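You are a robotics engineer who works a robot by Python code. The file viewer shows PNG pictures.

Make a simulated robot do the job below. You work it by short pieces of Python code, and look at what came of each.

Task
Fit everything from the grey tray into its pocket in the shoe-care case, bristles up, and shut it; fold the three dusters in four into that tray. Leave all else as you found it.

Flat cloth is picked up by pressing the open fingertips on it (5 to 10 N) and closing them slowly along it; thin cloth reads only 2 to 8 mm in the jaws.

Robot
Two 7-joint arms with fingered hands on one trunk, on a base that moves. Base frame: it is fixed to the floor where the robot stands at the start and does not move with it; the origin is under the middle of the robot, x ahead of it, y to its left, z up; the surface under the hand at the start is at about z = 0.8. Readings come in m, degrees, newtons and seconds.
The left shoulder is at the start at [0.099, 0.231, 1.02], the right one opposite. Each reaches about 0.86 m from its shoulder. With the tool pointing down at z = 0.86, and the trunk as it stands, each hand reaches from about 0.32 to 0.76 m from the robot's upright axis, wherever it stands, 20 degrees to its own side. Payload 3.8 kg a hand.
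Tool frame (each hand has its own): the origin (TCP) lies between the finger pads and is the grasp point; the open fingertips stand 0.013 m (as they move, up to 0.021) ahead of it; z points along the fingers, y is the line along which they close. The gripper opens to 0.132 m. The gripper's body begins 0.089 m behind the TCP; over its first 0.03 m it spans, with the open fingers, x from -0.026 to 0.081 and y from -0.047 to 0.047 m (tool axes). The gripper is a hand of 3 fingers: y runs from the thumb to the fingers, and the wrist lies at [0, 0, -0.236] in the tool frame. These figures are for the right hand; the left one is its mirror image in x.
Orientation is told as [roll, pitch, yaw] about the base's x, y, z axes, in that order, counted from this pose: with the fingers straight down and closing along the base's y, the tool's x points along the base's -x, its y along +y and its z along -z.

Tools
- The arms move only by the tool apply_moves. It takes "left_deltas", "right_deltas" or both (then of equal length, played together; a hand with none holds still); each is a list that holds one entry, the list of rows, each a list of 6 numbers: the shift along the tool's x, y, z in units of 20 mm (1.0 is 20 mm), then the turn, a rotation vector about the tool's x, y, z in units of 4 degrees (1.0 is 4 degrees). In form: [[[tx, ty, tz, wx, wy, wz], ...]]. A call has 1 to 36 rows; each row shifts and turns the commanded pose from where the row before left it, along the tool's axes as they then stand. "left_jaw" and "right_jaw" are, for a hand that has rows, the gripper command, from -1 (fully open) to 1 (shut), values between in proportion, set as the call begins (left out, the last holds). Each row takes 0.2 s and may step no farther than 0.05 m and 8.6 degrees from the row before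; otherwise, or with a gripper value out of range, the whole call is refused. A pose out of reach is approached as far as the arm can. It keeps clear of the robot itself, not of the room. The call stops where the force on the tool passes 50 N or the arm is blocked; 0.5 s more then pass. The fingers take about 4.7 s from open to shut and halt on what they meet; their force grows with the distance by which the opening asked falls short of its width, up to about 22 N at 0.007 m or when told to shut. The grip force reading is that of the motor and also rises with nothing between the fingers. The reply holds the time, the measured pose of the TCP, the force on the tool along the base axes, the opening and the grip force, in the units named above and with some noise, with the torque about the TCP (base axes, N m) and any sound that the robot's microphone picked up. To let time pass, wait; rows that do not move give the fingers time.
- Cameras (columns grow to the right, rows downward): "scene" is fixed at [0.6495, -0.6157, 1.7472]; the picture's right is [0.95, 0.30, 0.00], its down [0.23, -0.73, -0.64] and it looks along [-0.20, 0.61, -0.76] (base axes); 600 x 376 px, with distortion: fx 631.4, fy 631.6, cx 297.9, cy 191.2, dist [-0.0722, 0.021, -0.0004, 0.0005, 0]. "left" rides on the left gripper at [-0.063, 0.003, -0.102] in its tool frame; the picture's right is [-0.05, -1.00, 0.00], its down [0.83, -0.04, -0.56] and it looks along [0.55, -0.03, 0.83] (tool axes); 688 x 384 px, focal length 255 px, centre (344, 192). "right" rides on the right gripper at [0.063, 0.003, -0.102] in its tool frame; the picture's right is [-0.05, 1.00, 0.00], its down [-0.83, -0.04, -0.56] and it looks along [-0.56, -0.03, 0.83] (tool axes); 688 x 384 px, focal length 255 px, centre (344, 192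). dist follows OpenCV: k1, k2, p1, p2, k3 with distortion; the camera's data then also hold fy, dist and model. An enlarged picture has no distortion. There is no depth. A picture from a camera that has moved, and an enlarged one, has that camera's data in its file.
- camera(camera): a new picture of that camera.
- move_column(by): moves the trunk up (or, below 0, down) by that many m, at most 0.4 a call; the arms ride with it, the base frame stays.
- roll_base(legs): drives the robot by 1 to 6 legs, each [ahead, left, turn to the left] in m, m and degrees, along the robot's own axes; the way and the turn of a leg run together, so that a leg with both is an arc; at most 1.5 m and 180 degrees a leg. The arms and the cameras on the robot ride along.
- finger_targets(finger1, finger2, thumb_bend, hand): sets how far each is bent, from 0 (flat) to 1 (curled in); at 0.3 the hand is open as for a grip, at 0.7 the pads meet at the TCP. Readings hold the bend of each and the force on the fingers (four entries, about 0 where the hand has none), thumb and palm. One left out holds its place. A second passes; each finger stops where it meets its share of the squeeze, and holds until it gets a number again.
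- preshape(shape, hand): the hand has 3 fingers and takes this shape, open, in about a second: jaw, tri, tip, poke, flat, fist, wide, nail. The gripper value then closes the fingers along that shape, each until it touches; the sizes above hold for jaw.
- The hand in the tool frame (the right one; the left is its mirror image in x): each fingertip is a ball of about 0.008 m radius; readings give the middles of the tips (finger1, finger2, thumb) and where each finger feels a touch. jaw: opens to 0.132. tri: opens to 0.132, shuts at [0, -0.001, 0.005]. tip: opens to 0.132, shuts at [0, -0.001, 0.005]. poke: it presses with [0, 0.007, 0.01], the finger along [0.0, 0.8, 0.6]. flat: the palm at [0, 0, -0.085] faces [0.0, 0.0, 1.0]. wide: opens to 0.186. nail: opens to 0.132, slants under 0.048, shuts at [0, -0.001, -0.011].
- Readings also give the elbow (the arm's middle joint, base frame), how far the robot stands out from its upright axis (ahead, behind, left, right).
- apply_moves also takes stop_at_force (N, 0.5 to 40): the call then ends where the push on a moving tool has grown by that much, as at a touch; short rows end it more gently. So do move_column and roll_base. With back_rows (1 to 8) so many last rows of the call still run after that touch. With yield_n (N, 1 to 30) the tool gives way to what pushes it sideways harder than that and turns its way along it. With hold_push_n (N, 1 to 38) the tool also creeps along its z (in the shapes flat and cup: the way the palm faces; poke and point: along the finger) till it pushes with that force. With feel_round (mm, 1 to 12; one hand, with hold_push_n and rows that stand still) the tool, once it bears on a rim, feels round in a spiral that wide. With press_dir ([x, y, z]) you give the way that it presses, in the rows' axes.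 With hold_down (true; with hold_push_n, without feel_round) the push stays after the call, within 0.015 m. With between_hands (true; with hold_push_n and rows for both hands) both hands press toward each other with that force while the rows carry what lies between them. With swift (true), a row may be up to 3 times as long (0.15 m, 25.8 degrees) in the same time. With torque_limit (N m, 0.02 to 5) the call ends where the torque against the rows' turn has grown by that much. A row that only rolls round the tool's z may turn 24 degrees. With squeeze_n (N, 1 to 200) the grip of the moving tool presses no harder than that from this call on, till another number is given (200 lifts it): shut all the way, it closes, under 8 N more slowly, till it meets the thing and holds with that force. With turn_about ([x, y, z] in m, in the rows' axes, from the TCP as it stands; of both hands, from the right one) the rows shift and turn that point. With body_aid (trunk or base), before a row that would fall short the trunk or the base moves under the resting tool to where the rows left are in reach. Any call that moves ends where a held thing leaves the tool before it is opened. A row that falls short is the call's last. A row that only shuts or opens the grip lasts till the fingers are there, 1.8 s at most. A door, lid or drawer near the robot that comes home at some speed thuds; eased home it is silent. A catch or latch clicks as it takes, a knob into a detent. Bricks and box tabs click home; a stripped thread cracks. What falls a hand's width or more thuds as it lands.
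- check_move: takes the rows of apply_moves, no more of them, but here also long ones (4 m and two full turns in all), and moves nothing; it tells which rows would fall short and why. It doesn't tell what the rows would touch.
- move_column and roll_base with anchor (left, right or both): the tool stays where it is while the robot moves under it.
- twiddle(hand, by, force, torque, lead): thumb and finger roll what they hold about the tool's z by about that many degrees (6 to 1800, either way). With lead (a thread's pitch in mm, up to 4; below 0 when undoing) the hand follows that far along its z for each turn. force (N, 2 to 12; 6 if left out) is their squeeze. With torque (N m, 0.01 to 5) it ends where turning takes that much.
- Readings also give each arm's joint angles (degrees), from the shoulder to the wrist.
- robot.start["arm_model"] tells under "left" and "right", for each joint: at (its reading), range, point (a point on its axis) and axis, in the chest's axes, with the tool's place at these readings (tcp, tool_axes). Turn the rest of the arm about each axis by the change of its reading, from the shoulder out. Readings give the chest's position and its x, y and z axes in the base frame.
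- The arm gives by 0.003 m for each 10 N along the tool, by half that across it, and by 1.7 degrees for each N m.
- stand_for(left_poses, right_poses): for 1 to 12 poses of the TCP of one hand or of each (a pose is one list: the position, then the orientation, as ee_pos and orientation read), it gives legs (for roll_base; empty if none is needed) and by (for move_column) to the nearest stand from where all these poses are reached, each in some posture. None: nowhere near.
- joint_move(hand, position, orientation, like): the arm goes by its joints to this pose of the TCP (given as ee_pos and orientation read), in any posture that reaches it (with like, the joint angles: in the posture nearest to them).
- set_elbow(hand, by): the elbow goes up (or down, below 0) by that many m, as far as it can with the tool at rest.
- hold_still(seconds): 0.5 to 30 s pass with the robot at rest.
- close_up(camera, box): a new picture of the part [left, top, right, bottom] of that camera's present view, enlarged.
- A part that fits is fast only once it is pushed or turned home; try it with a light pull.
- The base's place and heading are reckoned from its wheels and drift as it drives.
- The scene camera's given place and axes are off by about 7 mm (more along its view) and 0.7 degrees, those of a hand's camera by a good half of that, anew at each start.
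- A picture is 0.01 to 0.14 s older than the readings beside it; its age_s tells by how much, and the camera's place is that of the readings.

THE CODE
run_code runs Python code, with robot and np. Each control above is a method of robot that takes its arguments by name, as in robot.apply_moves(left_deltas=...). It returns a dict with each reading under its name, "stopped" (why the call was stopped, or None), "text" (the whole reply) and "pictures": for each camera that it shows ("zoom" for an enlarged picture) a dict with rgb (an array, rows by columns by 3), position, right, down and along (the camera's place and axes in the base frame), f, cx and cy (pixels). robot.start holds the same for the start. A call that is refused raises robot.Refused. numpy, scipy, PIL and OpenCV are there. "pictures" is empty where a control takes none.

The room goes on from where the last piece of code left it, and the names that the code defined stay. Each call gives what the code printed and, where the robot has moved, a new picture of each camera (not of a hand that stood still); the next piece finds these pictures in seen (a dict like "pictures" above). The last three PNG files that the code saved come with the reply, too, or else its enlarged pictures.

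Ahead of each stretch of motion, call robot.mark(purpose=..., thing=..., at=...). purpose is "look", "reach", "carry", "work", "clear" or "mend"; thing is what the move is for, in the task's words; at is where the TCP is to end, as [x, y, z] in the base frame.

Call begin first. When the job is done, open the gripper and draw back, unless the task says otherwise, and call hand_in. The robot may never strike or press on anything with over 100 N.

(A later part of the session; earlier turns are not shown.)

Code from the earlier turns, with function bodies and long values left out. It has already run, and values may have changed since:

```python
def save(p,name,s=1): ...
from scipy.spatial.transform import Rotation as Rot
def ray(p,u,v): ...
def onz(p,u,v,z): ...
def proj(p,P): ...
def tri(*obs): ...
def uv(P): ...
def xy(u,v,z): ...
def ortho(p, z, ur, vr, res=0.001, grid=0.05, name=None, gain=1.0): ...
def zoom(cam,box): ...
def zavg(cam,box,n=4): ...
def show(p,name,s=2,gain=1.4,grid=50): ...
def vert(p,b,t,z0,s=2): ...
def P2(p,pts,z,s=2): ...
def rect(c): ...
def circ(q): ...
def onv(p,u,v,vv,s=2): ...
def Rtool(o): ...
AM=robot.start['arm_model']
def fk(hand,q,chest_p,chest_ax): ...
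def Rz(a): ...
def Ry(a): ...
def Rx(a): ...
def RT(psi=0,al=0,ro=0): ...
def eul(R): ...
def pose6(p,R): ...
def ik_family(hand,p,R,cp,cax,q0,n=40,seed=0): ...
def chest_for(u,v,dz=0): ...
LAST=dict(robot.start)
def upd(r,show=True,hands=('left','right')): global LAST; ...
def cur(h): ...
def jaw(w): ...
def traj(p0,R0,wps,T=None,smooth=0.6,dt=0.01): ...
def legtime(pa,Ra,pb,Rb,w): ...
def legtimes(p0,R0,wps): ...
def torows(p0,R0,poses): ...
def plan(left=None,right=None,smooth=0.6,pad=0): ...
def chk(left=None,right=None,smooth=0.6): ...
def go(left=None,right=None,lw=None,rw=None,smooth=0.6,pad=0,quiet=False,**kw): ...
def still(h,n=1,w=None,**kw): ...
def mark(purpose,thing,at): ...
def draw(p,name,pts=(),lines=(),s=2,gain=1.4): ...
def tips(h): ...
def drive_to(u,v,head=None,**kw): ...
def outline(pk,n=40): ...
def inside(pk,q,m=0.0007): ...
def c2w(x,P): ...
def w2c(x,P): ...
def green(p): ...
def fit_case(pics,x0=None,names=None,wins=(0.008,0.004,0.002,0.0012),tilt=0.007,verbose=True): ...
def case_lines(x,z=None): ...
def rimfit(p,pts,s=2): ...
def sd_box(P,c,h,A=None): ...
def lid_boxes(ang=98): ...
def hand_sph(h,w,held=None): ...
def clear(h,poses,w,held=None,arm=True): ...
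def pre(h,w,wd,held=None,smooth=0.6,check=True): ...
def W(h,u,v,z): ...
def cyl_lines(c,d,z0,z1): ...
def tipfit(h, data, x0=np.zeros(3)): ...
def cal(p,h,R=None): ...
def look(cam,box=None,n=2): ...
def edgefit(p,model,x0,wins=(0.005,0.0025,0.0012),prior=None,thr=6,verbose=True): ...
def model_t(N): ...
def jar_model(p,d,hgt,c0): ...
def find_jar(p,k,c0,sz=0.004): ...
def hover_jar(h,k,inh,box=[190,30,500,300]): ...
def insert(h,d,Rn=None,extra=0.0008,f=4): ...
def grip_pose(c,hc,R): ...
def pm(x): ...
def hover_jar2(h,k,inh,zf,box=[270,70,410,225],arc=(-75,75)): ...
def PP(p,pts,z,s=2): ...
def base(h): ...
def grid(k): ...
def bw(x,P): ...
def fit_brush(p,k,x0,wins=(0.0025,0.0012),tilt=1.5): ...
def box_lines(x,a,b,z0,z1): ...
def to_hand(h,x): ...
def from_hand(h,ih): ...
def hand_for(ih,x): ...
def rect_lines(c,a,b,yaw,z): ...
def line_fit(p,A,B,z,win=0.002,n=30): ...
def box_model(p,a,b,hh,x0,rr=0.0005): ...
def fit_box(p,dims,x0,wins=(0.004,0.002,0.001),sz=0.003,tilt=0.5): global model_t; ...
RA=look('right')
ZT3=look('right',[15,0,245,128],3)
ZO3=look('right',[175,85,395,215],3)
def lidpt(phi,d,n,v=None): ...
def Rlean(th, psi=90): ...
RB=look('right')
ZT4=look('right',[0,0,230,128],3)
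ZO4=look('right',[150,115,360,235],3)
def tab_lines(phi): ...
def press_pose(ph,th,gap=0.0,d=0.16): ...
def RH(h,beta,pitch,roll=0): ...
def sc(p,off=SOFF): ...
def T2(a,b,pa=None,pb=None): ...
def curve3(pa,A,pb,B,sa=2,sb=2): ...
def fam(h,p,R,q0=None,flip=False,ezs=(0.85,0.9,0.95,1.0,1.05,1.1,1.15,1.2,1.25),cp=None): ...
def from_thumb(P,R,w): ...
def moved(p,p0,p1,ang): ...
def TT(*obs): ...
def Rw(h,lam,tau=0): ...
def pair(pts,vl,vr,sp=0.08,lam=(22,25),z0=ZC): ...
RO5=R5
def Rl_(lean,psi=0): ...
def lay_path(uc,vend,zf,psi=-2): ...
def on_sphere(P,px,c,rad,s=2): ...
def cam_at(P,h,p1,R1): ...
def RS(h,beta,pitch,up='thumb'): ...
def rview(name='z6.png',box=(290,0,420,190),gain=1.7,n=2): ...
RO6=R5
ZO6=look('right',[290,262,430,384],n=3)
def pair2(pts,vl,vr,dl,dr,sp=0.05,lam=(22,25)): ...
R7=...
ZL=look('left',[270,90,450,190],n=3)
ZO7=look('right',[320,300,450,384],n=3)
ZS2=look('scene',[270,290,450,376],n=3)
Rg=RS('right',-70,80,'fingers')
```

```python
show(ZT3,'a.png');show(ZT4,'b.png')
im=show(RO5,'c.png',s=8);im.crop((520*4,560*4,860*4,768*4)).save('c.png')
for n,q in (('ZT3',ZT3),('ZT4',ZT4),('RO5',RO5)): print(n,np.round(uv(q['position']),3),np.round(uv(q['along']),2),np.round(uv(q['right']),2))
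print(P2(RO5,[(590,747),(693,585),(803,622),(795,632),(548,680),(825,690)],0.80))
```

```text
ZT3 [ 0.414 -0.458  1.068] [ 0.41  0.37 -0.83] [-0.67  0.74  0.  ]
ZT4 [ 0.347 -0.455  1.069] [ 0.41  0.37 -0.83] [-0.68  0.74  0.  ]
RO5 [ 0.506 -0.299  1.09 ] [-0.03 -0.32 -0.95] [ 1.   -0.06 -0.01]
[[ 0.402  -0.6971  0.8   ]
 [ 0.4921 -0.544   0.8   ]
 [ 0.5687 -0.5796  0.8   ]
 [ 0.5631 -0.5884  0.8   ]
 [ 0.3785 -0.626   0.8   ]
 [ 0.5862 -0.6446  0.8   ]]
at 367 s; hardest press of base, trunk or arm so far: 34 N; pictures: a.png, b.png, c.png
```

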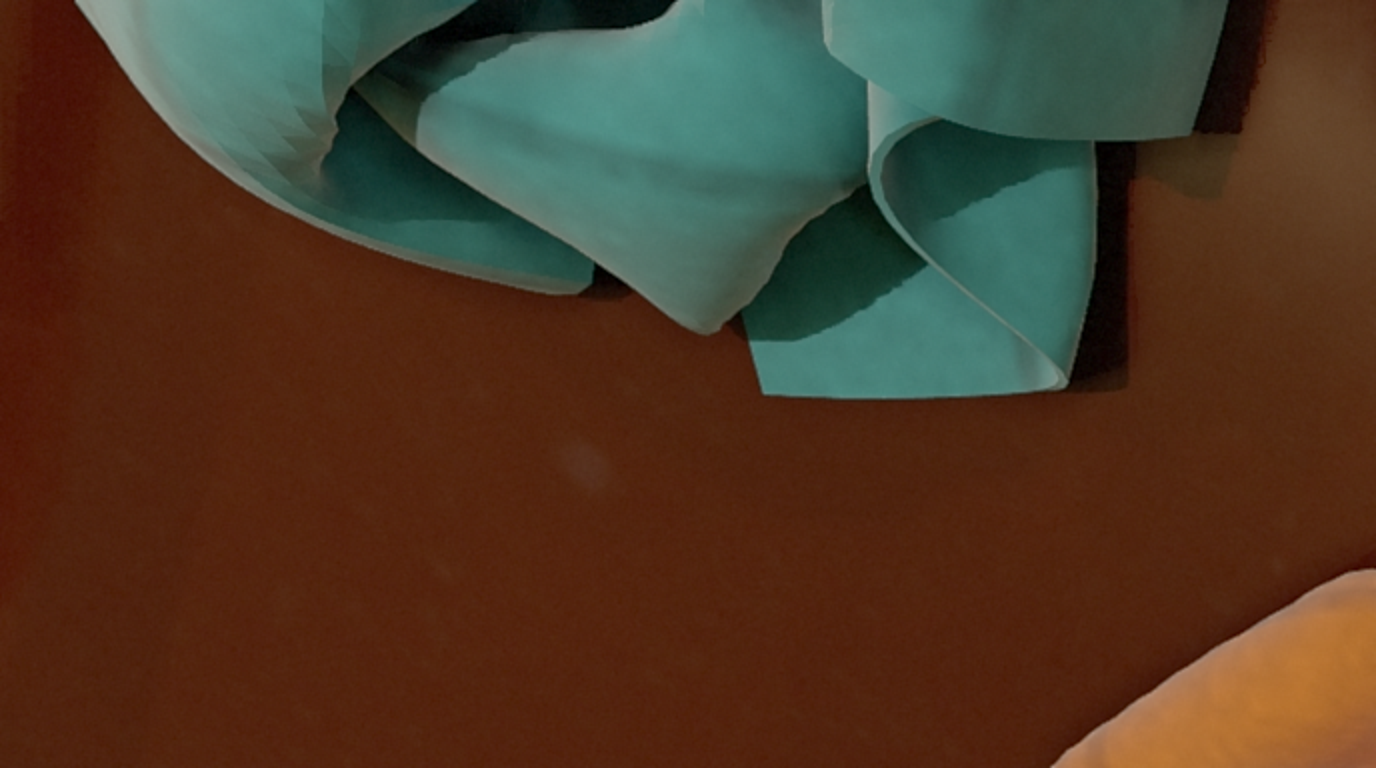

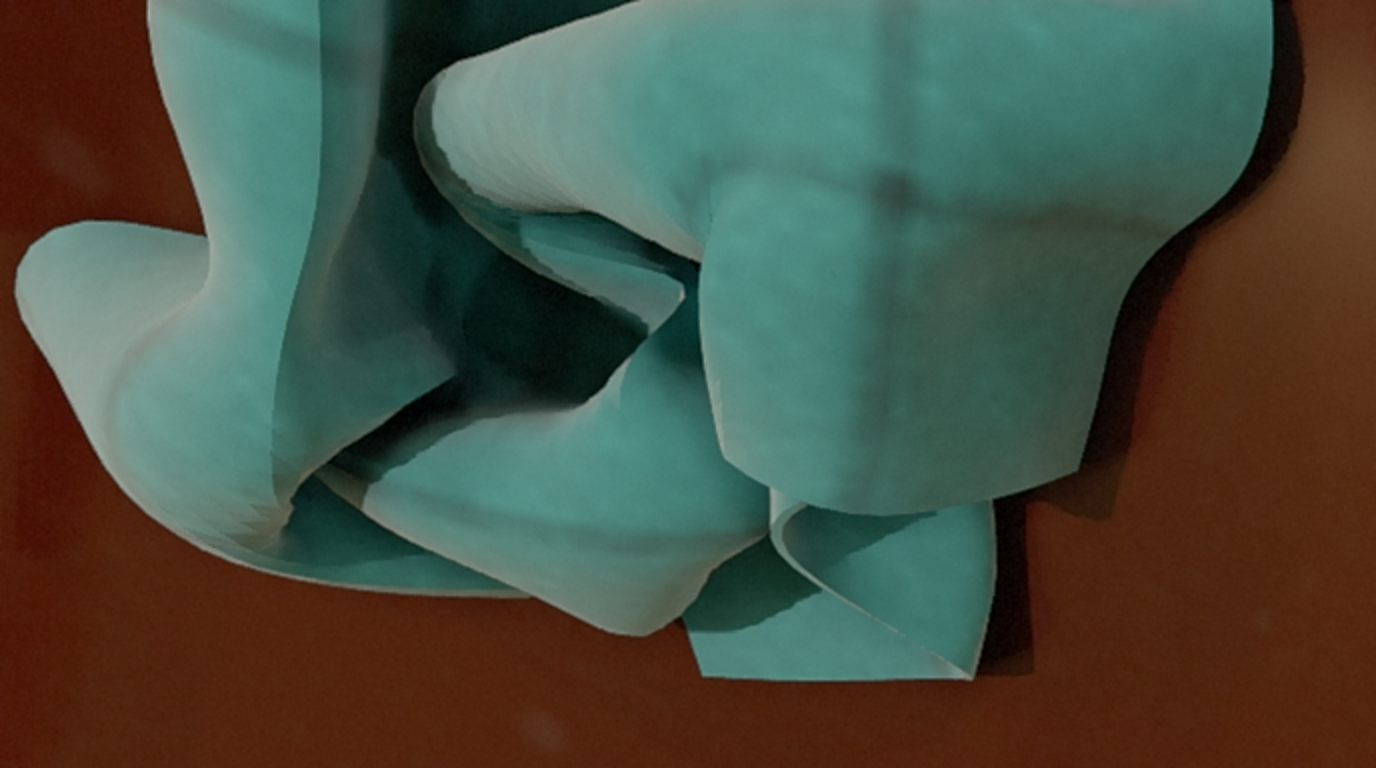

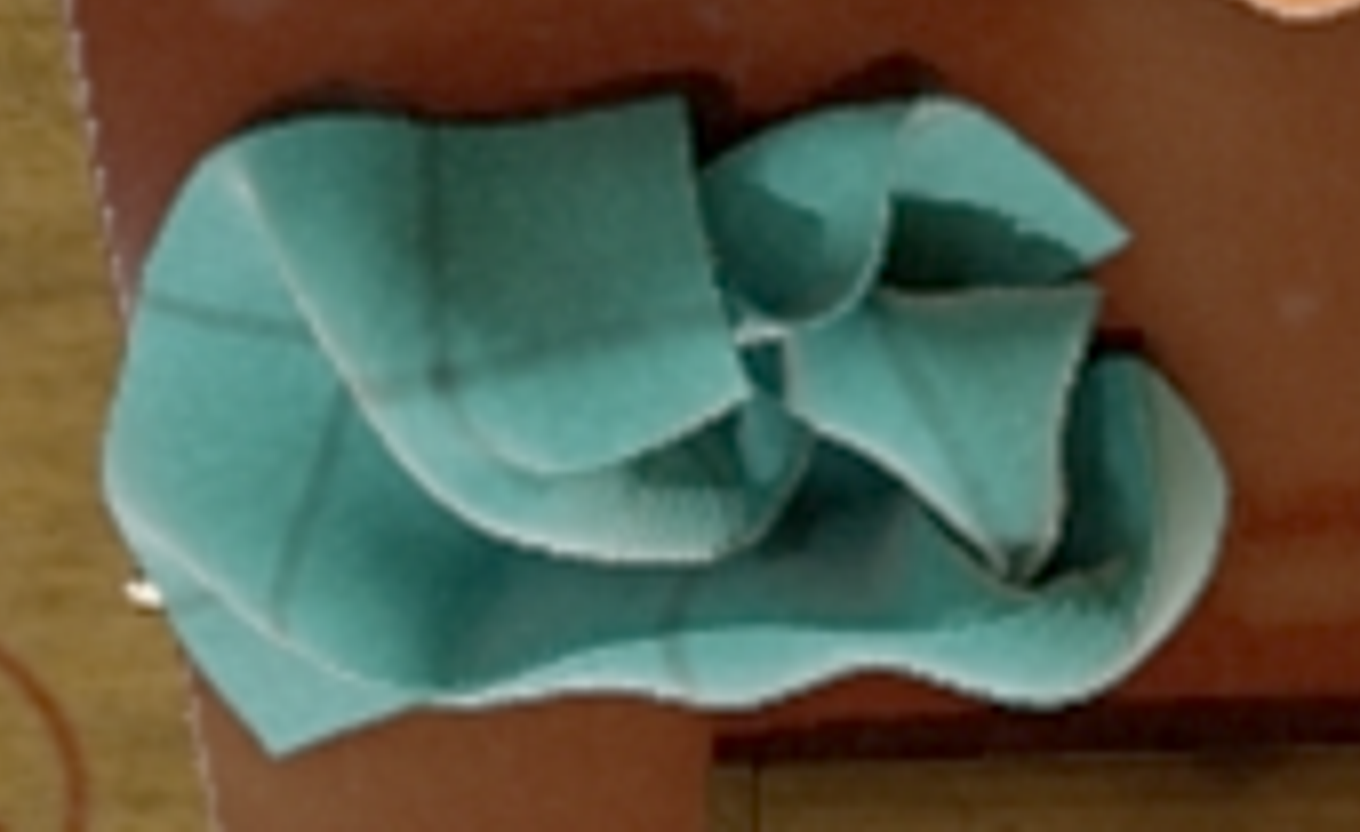

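```python
Rs=Rl_(50,-4.5)
pl,Rl=cur('left');pr,Rr=cur('right')
from scipy.spatial.transform import Slerp
def mid(Ra,Rb,t=0.5): return Slerp([0,1],Rot.from_matrix([Ra,Rb]))([t]).as_matrix()[0]
wl=[(xy(0.545,0.125,0.915),mid(Rl,Rs,0.7),0.12,36),(xy(0.509,0.097,0.857),Rs,0.06,36)]
Rt=Rw('right',10,0)
wr=[(xy(0.52,-0.42,0.985),mid(Rr,Rt,0.7),0.16,36),(xy(0.48,-0.62,0.95),Rt,0.14,36)]
cm=chk(left=wl,right=wr)
B,P,rows=plan(wl,wr)
for h,w in (('left',0.045),('right',0.08)):
    S_=hand_sph(h,w,None)
    print(h,[round(float(((p+S_[:,:3]@R.T)[:,2]-S_[:,3]).min()),3) for p,R in P[h]])
fam('right',wr[-1][0],Rt,ezs=(1.0,1.1,1.2))
```

```text
19 rows: every row is in reach
left fingertips at the last pose, as now bent (base frame): [[0.494, 0.196, 0.841], [0.471, 0.193, 0.841], [0.485, 0.174, 0.867]]
right fingertips at the last pose, as now bent (base frame): [[0.597, -0.508, 0.946], [0.601, -0.531, 0.942], [0.566, -0.525, 0.945]]
left [0.899, 0.898, 0.895, 0.893, 0.89, 0.888, 0.885, 0.883, 0.881, 0.878, 0.871, 0.864, 0.856, 0.848, 0.841, 0.833, 0.826, 0.822, 0.822]
right [0.885, 0.889, 0.898, 0.906, 0.915, 0.924, 0.933, 0.942, 0.951, 0.957, 0.957, 0.953, 0.95, 0.946, 0.943, 0.94, 0.936, 0.935, 0.934]
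    [ 119  119  -76   80  113 -106   -6] [ 0.2  -0.59  1.1 ]
    [ 44 136 -37  77 146 -86 -23] [ 0.21 -0.53  1.2 ]
at 367 s; hardest press of base, trunk or arm so far: 34 N; pictures: scene
```

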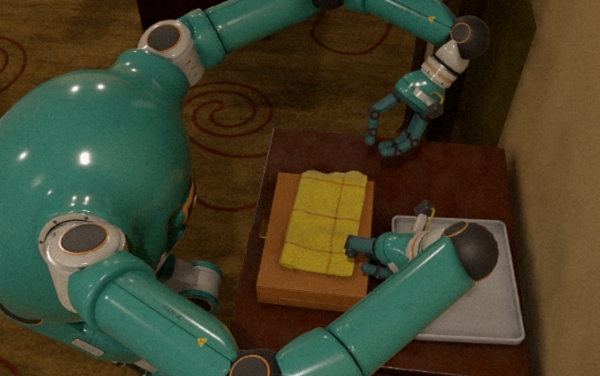

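```python
mark('reach','yellow duster',wl[-1][0])
r=go(left=wl,right=wr,lw=0.045,rw=0.09)
L8=look('left');RT1=look('right',n=3);show(L8,'a.png');show(RT1,'b.png')
ZS=look('scene',[280,120,400,210],n=3);show(ZS,'c.png')
print(np.round([uv(t) for t in tips('left')],4))
```

```text
t=371.7 stopped=None
  left uv [0.5089 0.0974 0.8566] ro/al/psi [-49.8  -0.4  -4.6] F [-0.5, 0.3, 0.0] w 0.0442 gf 0.1 ff [0.1, 0.0, 0.0, 0.0, 0.0, 0.1] elb [0.314 0.479 1.081] q [120  98 -92 123 -35  46 -70]
  right uv [ 0.4787 -0.62    0.949 ] ro/al/psi [ -0.2  10.2 -90. ] F [-0.2, 0.3, -0.2] w 0.0886 gf 0.2 ff [0.0, 0.0, 0.0, 0.1, 0.0, 0.0] elb [ 0.202 -0.588  1.097] q [ 122  119  -78   80  113 -107   -6]
  TEXT: left joints allow a turn about the tool's z of: [100.0, -260.0] | right joints allow a turn about the tool's z of: [180.0, -160.0] | hardest press of base, trunk or arm so far: 34 N | stops so far: 1
[[0.5227 0.1121 0.8298]
 [0.4985 0.114  0.8306]
 [0.5077 0.0747 0.8778]]
at 372 s; hardest press of base, trunk or arm so far: 34 N; pictures: scene, right, left, a.png, b.png, c.png
```

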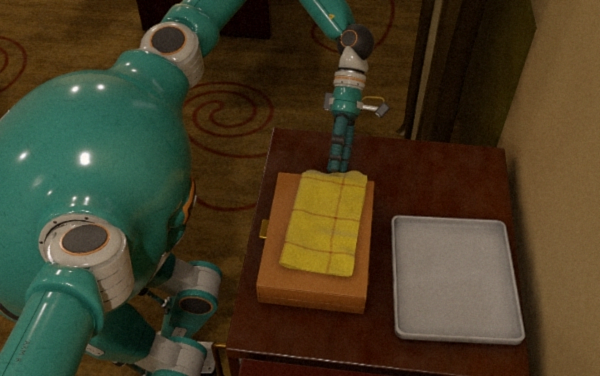

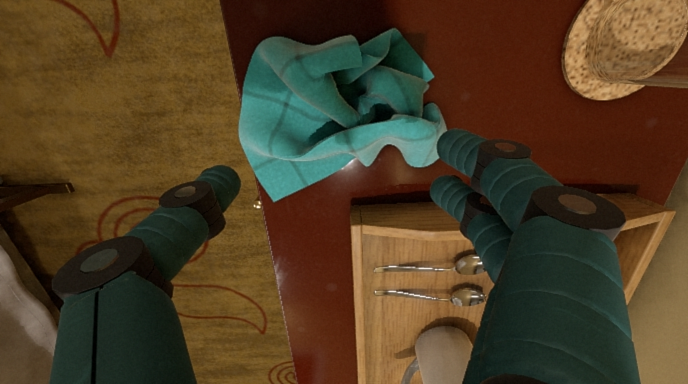

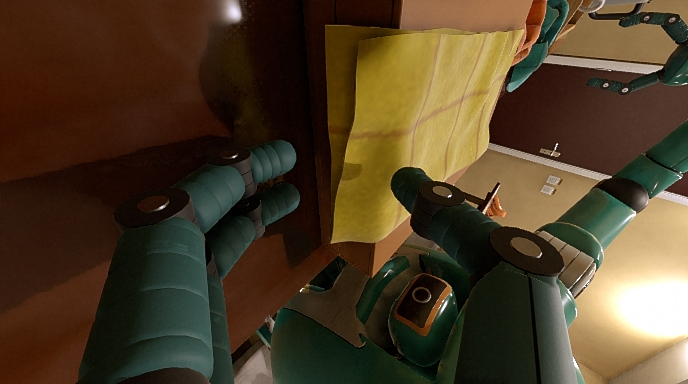

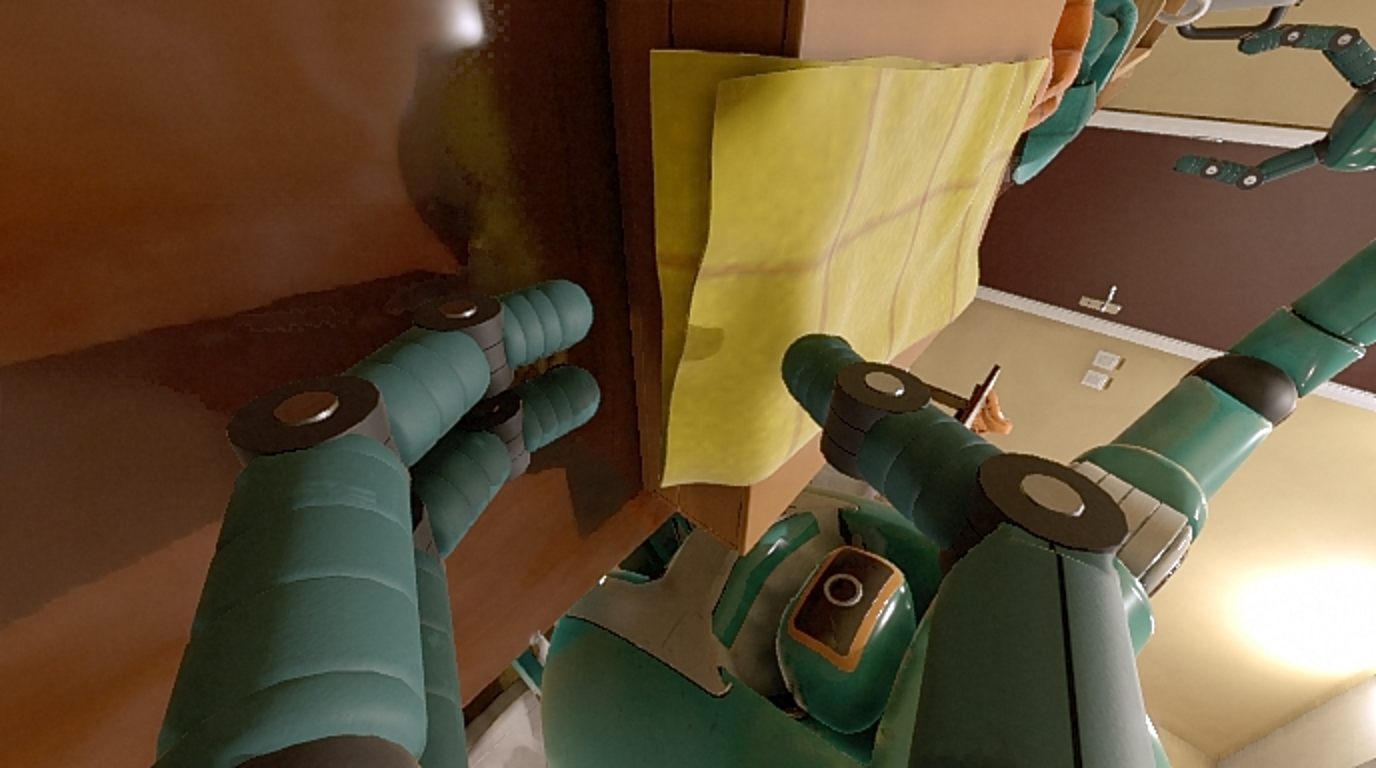

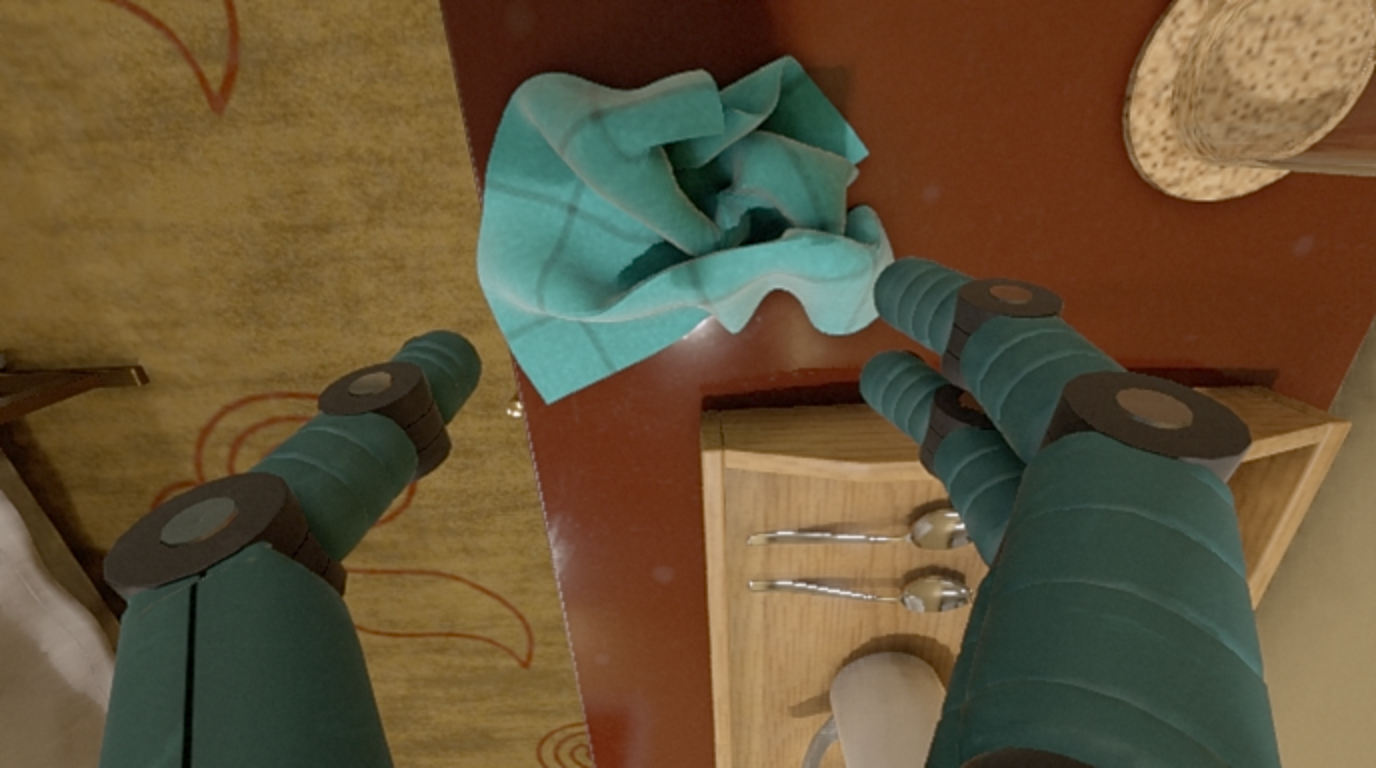

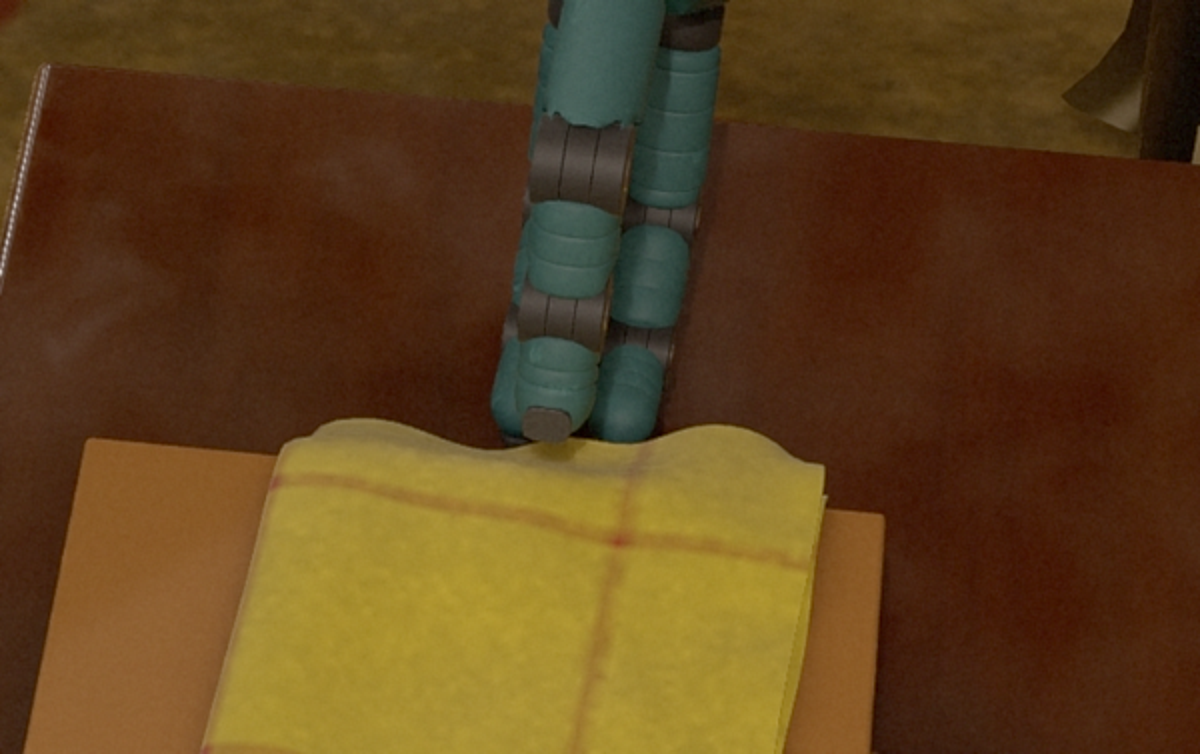

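```python
p,R=cur('left');Sx=sc(ZS,off=(0.010,-0.003,0.005))
print('low corner',TT((L8,651,50),(Sx,828,497)))
print('up corner',TT((L8,718,82),(Sx,823,465)))
print('up stripe',TT((L8,700,272),(Sx,646,443)),TT((L8,700,272),(ZL,527,530)))
def at_u(pic,x,y,u):
    o,d=ray(pic,x/2,y/2);o=uv(o);d=uv(d);return np.round(o+d*(u-o[0])/d[0],4)
for u in (0.518,0.522,0.526): print('low stripe',at_u(L8,660,258,u))
for u in (0.49,0.5): print('low edge',at_u(L8,664,370,u))
print(at_u(L8,664,487,0.45))
```

```text
low corner (array([0.5699, 0.0851, 0.8378]), [0.0013, 0.0013], array([-0.0617,  0.0099,  0.0181]))
up corner (array([0.5665, 0.0822, 0.8519]), [0.0001, 0.0001], array([-0.0586, -0.0029,  0.0113]))
up stripe (array([0.5273, 0.0846, 0.85  ]), [0.0016, 0.0016], array([-0.0193, -0.0022,  0.013 ])) (array([0.5275, 0.0843, 0.8506]), [0.0016, 0.0016], array([-0.0197, -0.0028,  0.0128]))
low stripe [0.518  0.0658 0.8195]
low stripe [0.522  0.0726 0.826 ]
low stripe [0.526  0.0794 0.8325]
low edge [0.49   0.0787 0.8316]
low edge [0.5    0.0889 0.8414]
[0.45   0.0873 0.8377]
at 372 s; hardest press of base, trunk or arm so far: 34 N; pictures: none, as the robot has not moved
```

```python
wl=[(xy(0.508,0.085,0.853),Rs,0.03),(xy(0.5055,0.0575,0.853),Rs,0.04),(xy(0.5055,0.0575,0.885),Rs,0.04)]
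mark('reach','yellow duster',xy(0.5065,0.070,0.876))
r=go(left=wl,lw=0.055,smooth=0.3)
if not r['stopped']:
    L9=look('left');show(L9,'a.png');ZS=look('scene',[280,120,400,210],n=2);show(ZS,'c.png')
    print(np.round([uv(t) for t in tips('left')],4))
```

```text
t=374.3 stopped=None
  left uv [0.5055 0.058  0.885 ] ro/al/psi [-50.    0.1  -4.6] F [-0.8, 0.2, -0.4] w 0.0541 gf 0.0 ff [0.0, 0.0, 0.0, 0.1, 0.1, 0.0] elb [0.335 0.466 1.092] q [127  94 -94 125 -37  44 -60]
  TEXT: left joints allow a turn about the tool's z of: [120.0, -260.0] | hardest press of base, trunk or arm so far: 34 N | stops so far: 1
[[0.5195 0.0753 0.8555]
 [0.4947 0.0778 0.8546]
 [0.5036 0.0319 0.9101]]
at 374 s; hardest press of base, trunk or arm so far: 34 N; pictures: scene, left, a.png, c.png
```

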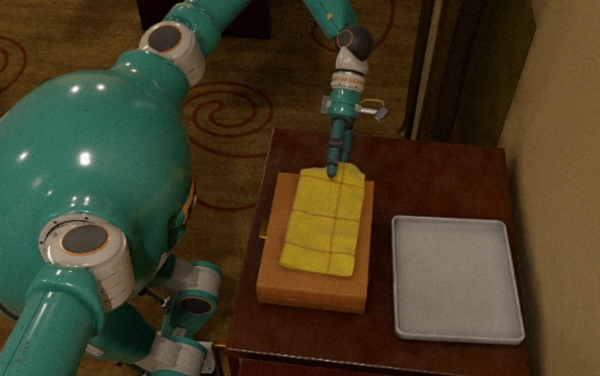

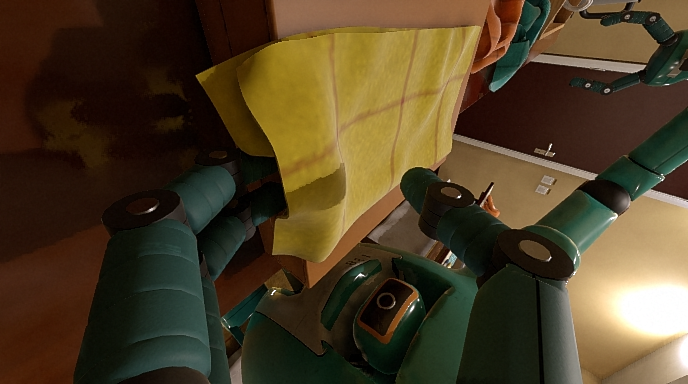

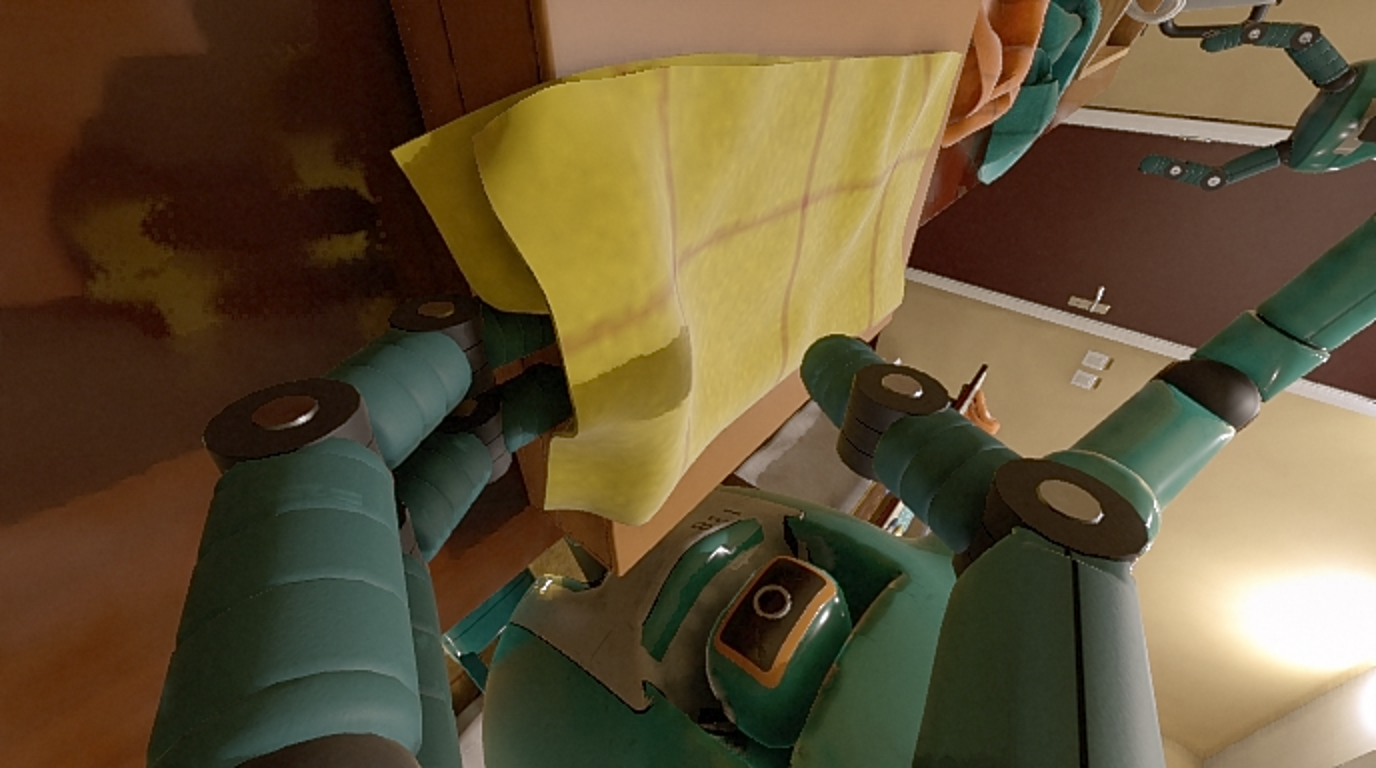

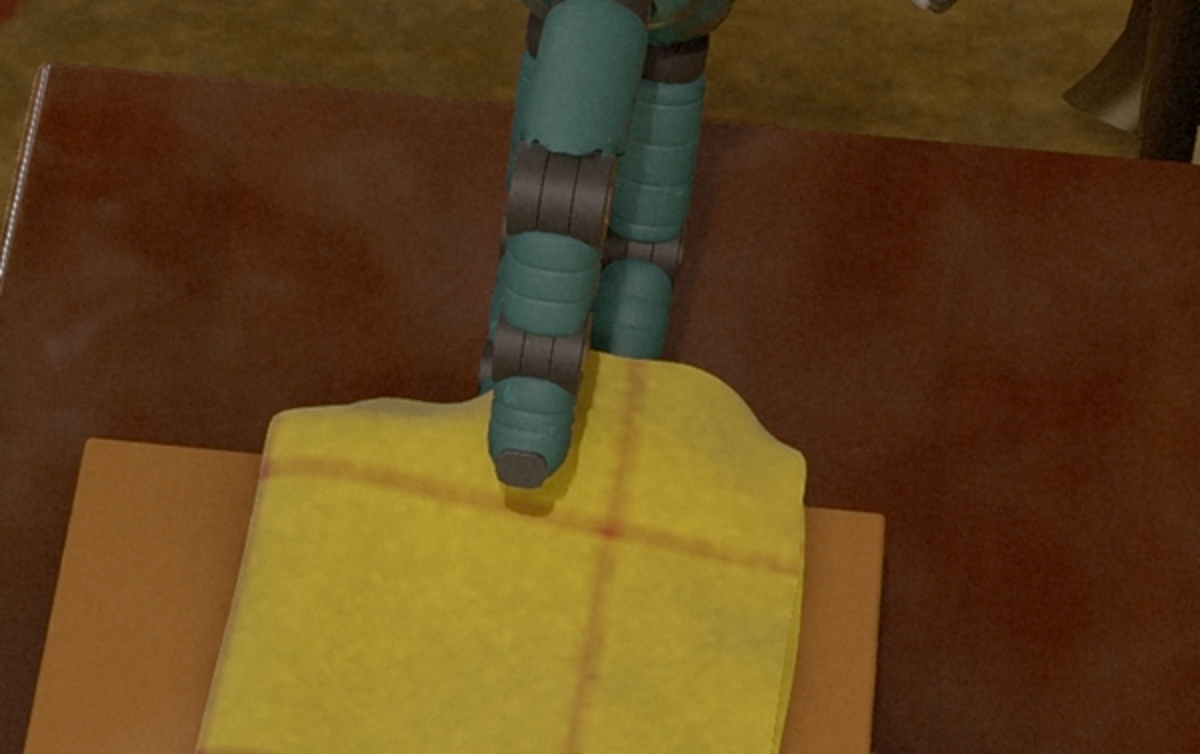

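```python
r=go(left=[(xy(0.5045,0.070,0.876),Rs,0.011)],lw=0,smooth=0.2,pad=2,squeeze_n=15)
if LAST['left_opening' if 'left_opening' in LAST else [k for k in LAST if 'left' in k and 'open' in k][0]]>0.004:
    still('left',2,squeeze_n=15)
L9=look('left');show(L9,'a.png');ZS=look('scene',[280,120,400,210],n=2);show(ZS,'c.png')
print(LAST['left_fingertips'])
```

```text
t=376.8 stopped=None
  left uv [0.5042 0.0705 0.875 ] ro/al/psi [-49.9   0.1  -4.6] F [-1.4, 1.6, -0.2] w 0.0 gf 4.8 ff [1.6, 0.1, 0.1, 0.1, 0.0, 0.0] elb [0.326 0.472 1.088] q [125  95 -94 125 -37  44 -63]
  TEXT: left joints allow a turn about the tool's z of: [110.0, -260.0] | hardest press of base, trunk or arm so far: 34 N | stops so far: 1
Traceback (most recent call last):
  File "code190", line 2, in <module>
    if LAST['left_opening' if 'left_opening' in LAST else [k for k in LAST if 'left' in k and 'open' in k][0]]>0.004:
                                                          ~~~~~~~~~~~~~~~~~~~~~~~~~~~~~~~~~~~~~~~~~~~~~~~~^^^
IndexError: list index out of range
at 377 s; hardest press of base, trunk or arm so far: 34 N; pictures: scene, left
```

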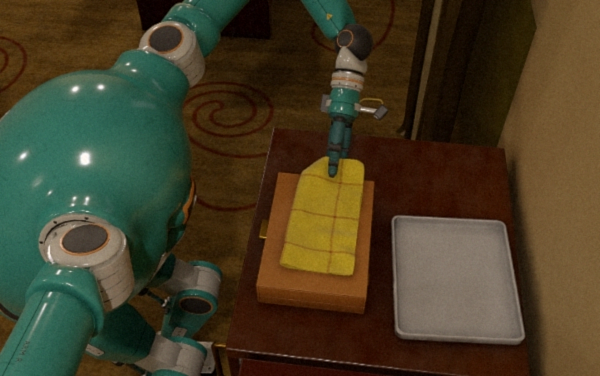

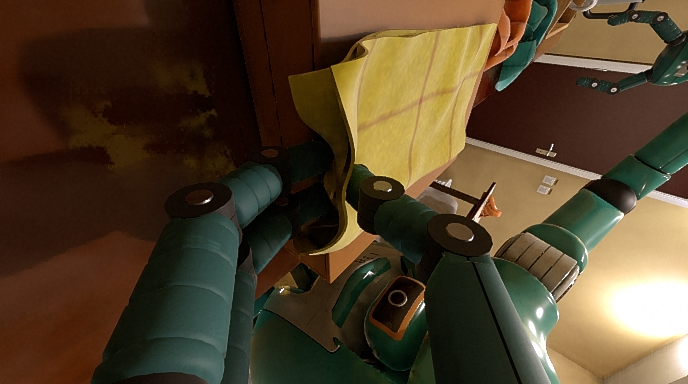

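```python
print([k for k in LAST if 'left' in k]);print(LAST['left_fingertips'])
L9=look('left',[250,20,450,280]);show(L9,'a.png');ZS=look('scene',[280,120,400,210],n=2);show(ZS,'c.png')
```

```text
['left_ee_pos', 'left_orientation', 'left_ft_force', 'left_moment', 'left_grip_width', 'left_grip_force', 'left_shape', 'left_bend', 'left_finger forces', 'left_fingertips', 'left_joint angles', 'left_elbow', 'trunk travel left (down, up)', "left joints allow a turn about the tool's z of", 'left_mean force', 'left_touch', 'stopped in row 8 (left hand)']
[[-0.0122, 0.0142, 0.0069], [0.012, 0.012, 0.0065], [0.0004, -0.0037, 0.0052]]
at 377 s; hardest press of base, trunk or arm so far: 34 N; pictures: a.png, c.png
```

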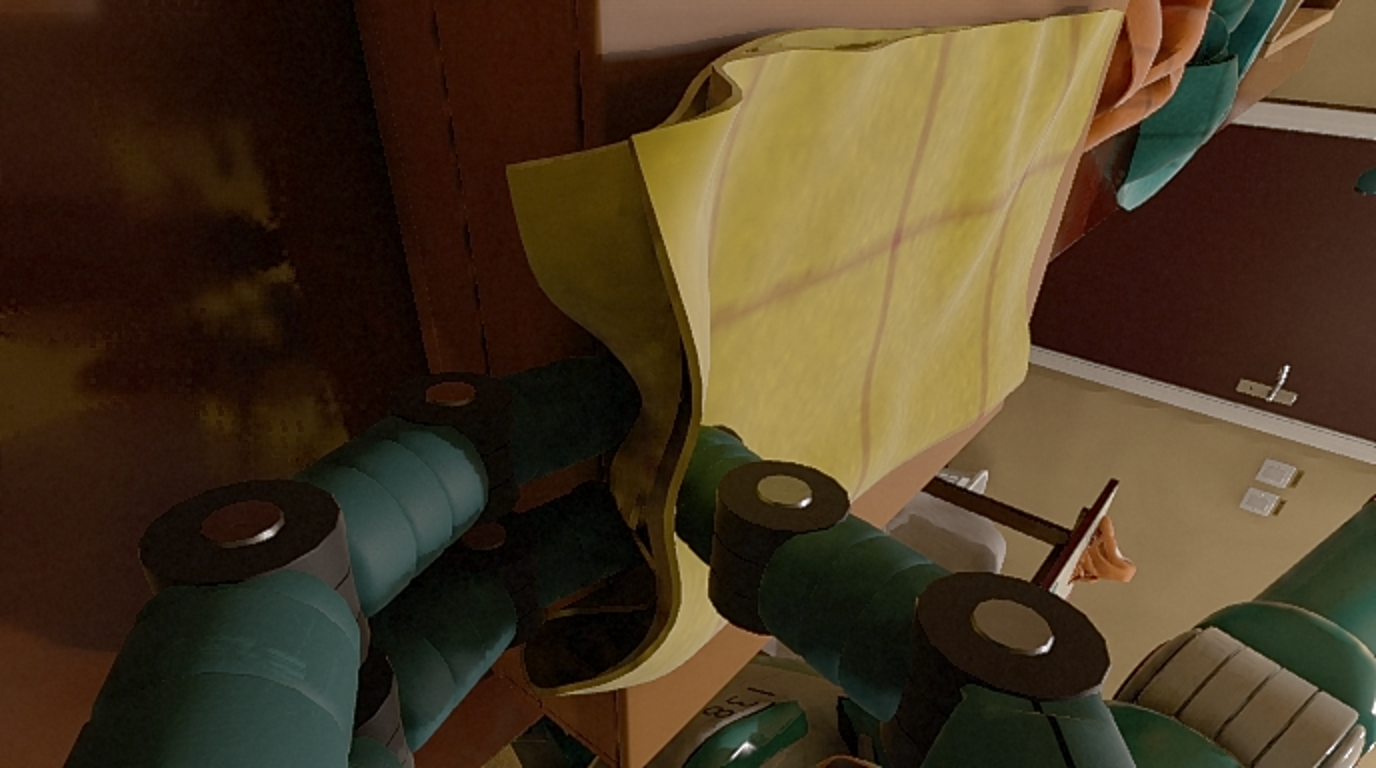

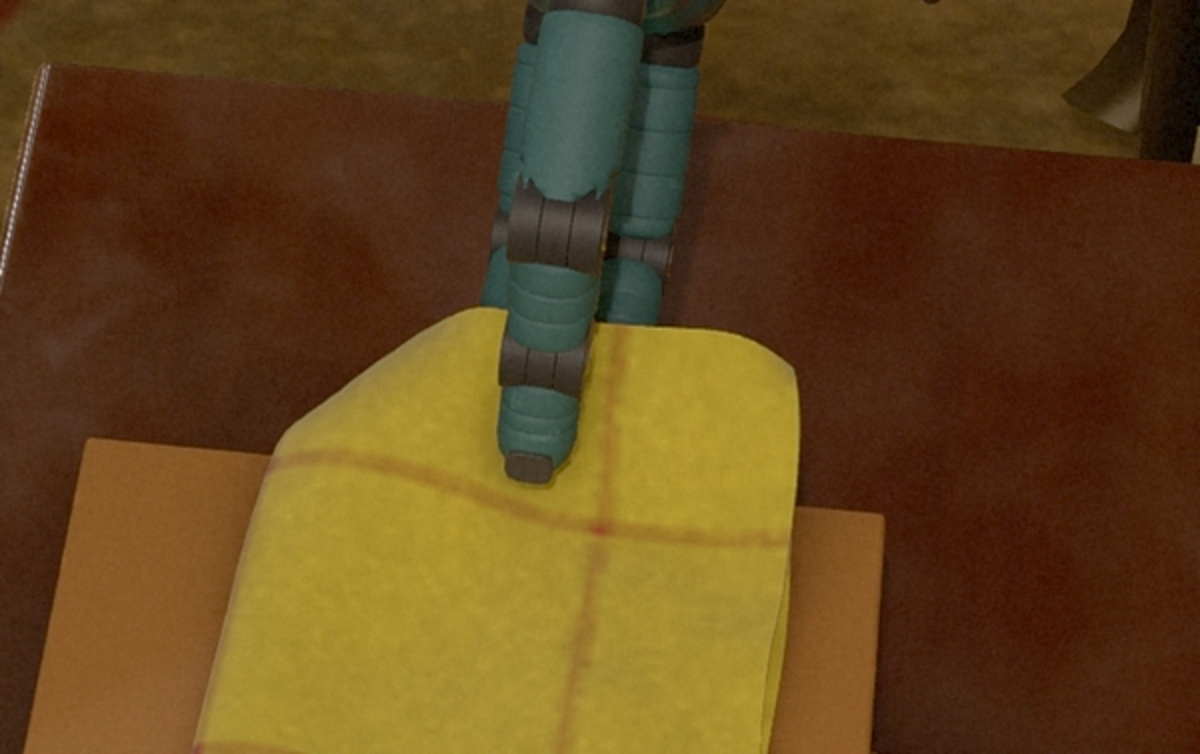

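```python
Rh=Rl_(40,3)
wl=[(xy(0.5045,0.071,0.884),Rs,0.015),(xy(0.502,0.045,0.95),Rs,0.10),(xy(0.497,-0.03,1.05),mid(Rs,Rh),0.12),(xy(0.52,-0.075,1.115),Rh,0.12),(xy(0.64,-0.055,1.105),Rh,0.12),(xy(0.730,-0.03,1.06),Rh,0.09)]
cm=chk(left=wl)
if 'every row' in cm['text']:
    mark('carry','yellow duster',wl[-1][0])
    r=go(left=wl,squeeze_n=15,pad=2)
    L9=look('left');show(L9,'a.png');ZS=look('scene',[330,90,570,350],n=2);show(ZS,'c.png')
    print(LAST['left_fingertips'])
```

```text
29 rows: every row is in reach
left fingertips at the last pose, as now bent (base frame): [[0.735, 0.112, 1.045], [0.712, 0.104, 1.046], [0.726, 0.096, 1.057]]
t=383.4 stopped=None
  left uv [ 0.7309 -0.0307  1.0585] ro/al/psi [-39.8   0.2   3.1] F [-0.7, 0.5, -0.3] w 0.0 gf 14.8 ff [0.0, 0.0, 0.0, 0.0, 0.0, 0.0] elb [0.476 0.256 1.141] q [141  48 -80  50 -45  82 -49]
  TEXT: left joints allow a turn about the tool's z of: [130.0, -240.0] | hardest press of base, trunk or arm so far: 34 N | stops so far: 1
[[-0.0119, 0.0134, 0.0067], [0.0124, 0.0107, 0.006], [0.0004, -0.0037, 0.0052]]
at 384 s; hardest press of base, trunk or arm so far: 34 N; pictures: scene, left, a.png, c.png
```

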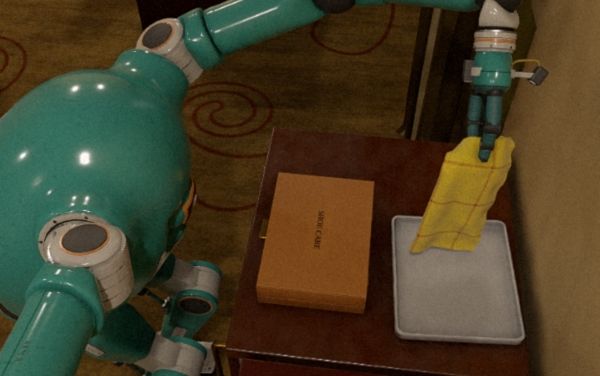

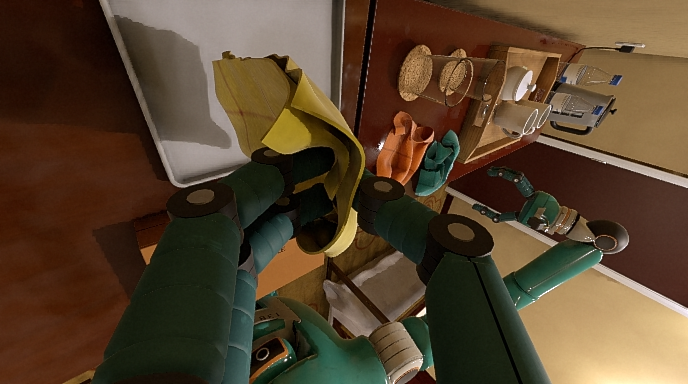

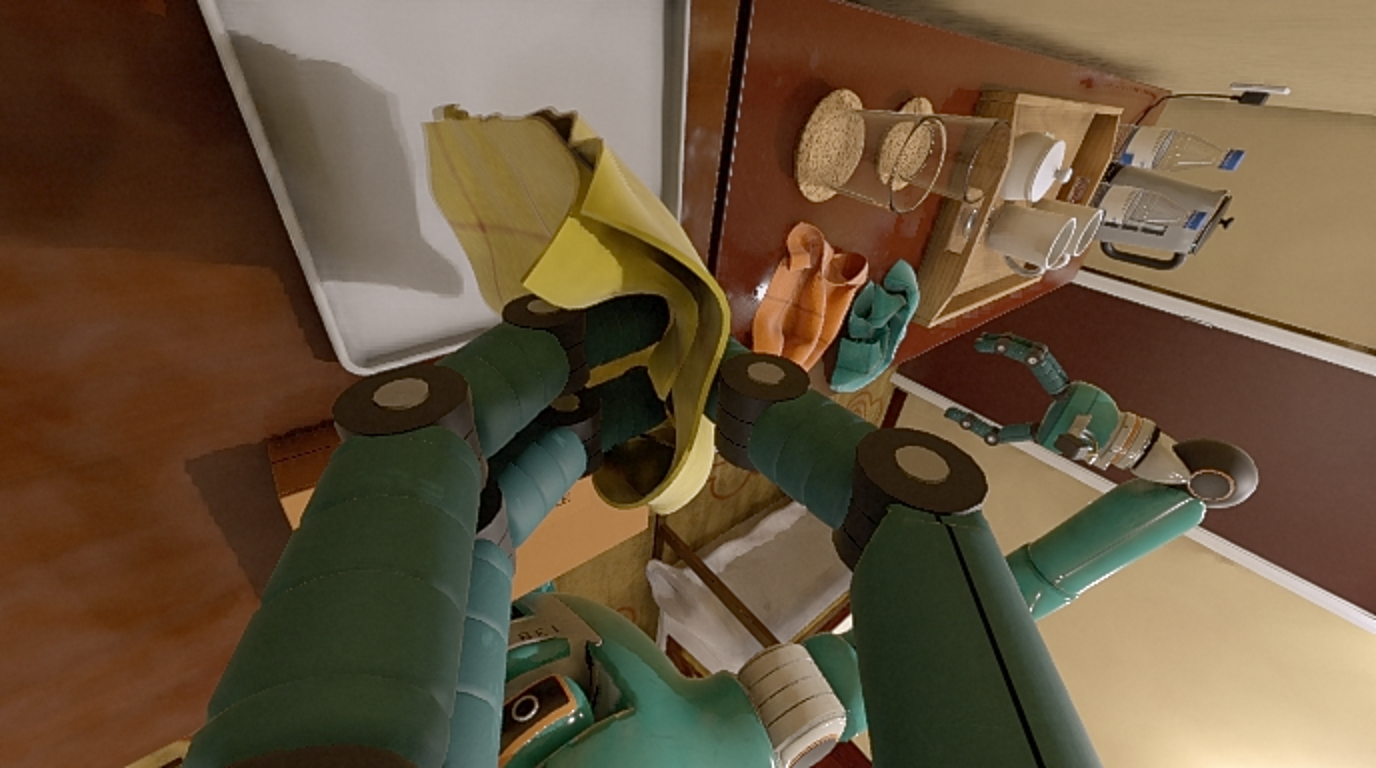

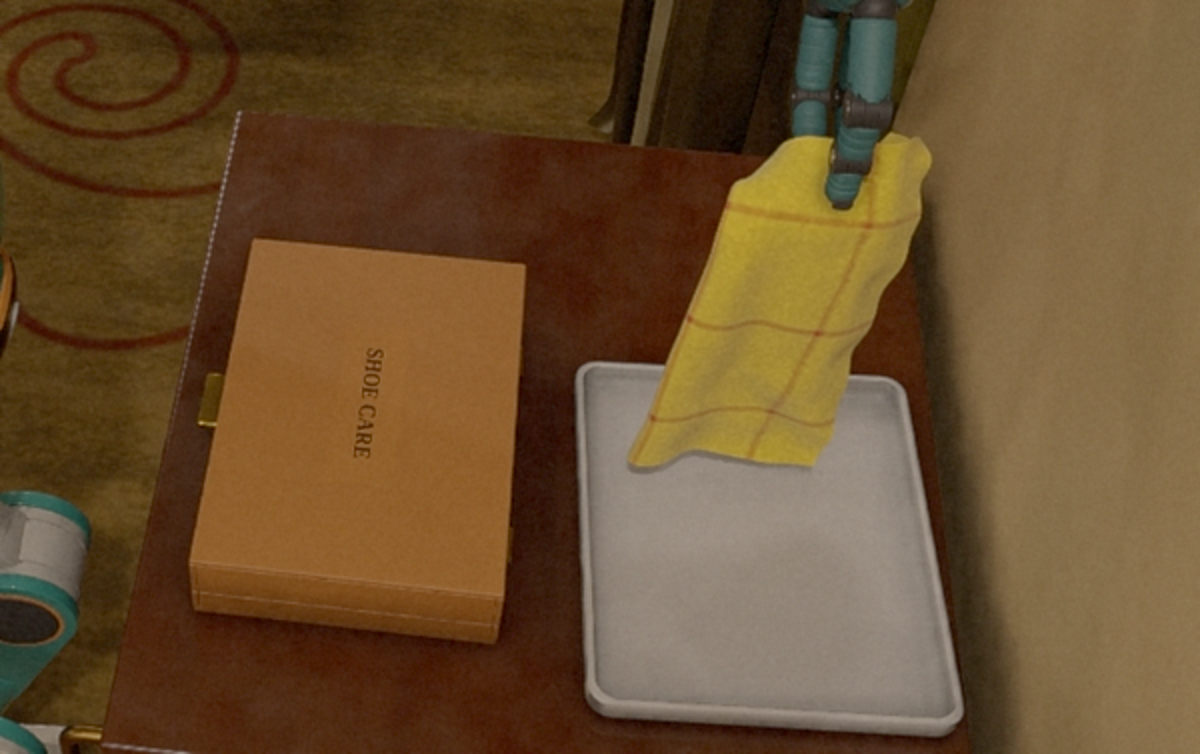

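```python
p,R=cur('left');Sx=sc(ZS,off=(0.010,-0.003,0.005))
print('far corner',TT((L9,425,123),(Sx,813,465)),TT((L9,440,108),(Sx,813,465)))
print('cross',TT((L9,482,228),(Sx,770,411)))
for z in (0.83,0.84): print(z,P2(Sx,[(630,463),(700,450),(752,457),(813,465)],z))
print('tray',P2(Sx,[(577,365),(903,378),(963,728),(586,712)],0.823))
print('tray L',P2(L9,[(350,375),(690,20),(200,0)],0.823))
```

```text
far corner (array([ 0.7612, -0.0497,  0.8277]), [0.0068, 0.0068], array([-0.0301,  0.1318,  0.1904])) (array([ 0.7644, -0.055 ,  0.8325]), [0.0021, 0.0021], array([-0.0329,  0.1246,  0.1902]))
cross (array([ 0.7237, -0.0528,  0.8837]), [0.0074, 0.0074], array([0.0077, 0.0953, 0.1482]))
0.83 [[ 0.6545 -0.0667  0.83  ]
 [ 0.6977 -0.0513  0.83  ]
 [ 0.7297 -0.0525  0.83  ]
 [ 0.767  -0.0538  0.83  ]]
0.84 [[ 0.6532 -0.0739  0.84  ]
 [ 0.6959 -0.0586  0.84  ]
 [ 0.7276 -0.0598  0.84  ]
 [ 0.7645 -0.0611  0.84  ]]
tray [[ 0.62    0.0118  0.823 ]
 [ 0.8302  0.0281  0.823 ]
 [ 0.8429 -0.219   0.823 ]
 [ 0.633  -0.2361  0.823 ]]
tray L [[ 0.6224  0.0136  0.823 ]
 [ 0.8172 -0.2192  0.823 ]
 [ 0.7953  0.0259  0.823 ]]
at 384 s; hardest press of base, trunk or arm so far: 34 N; pictures: none, as the robot has not moved
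```

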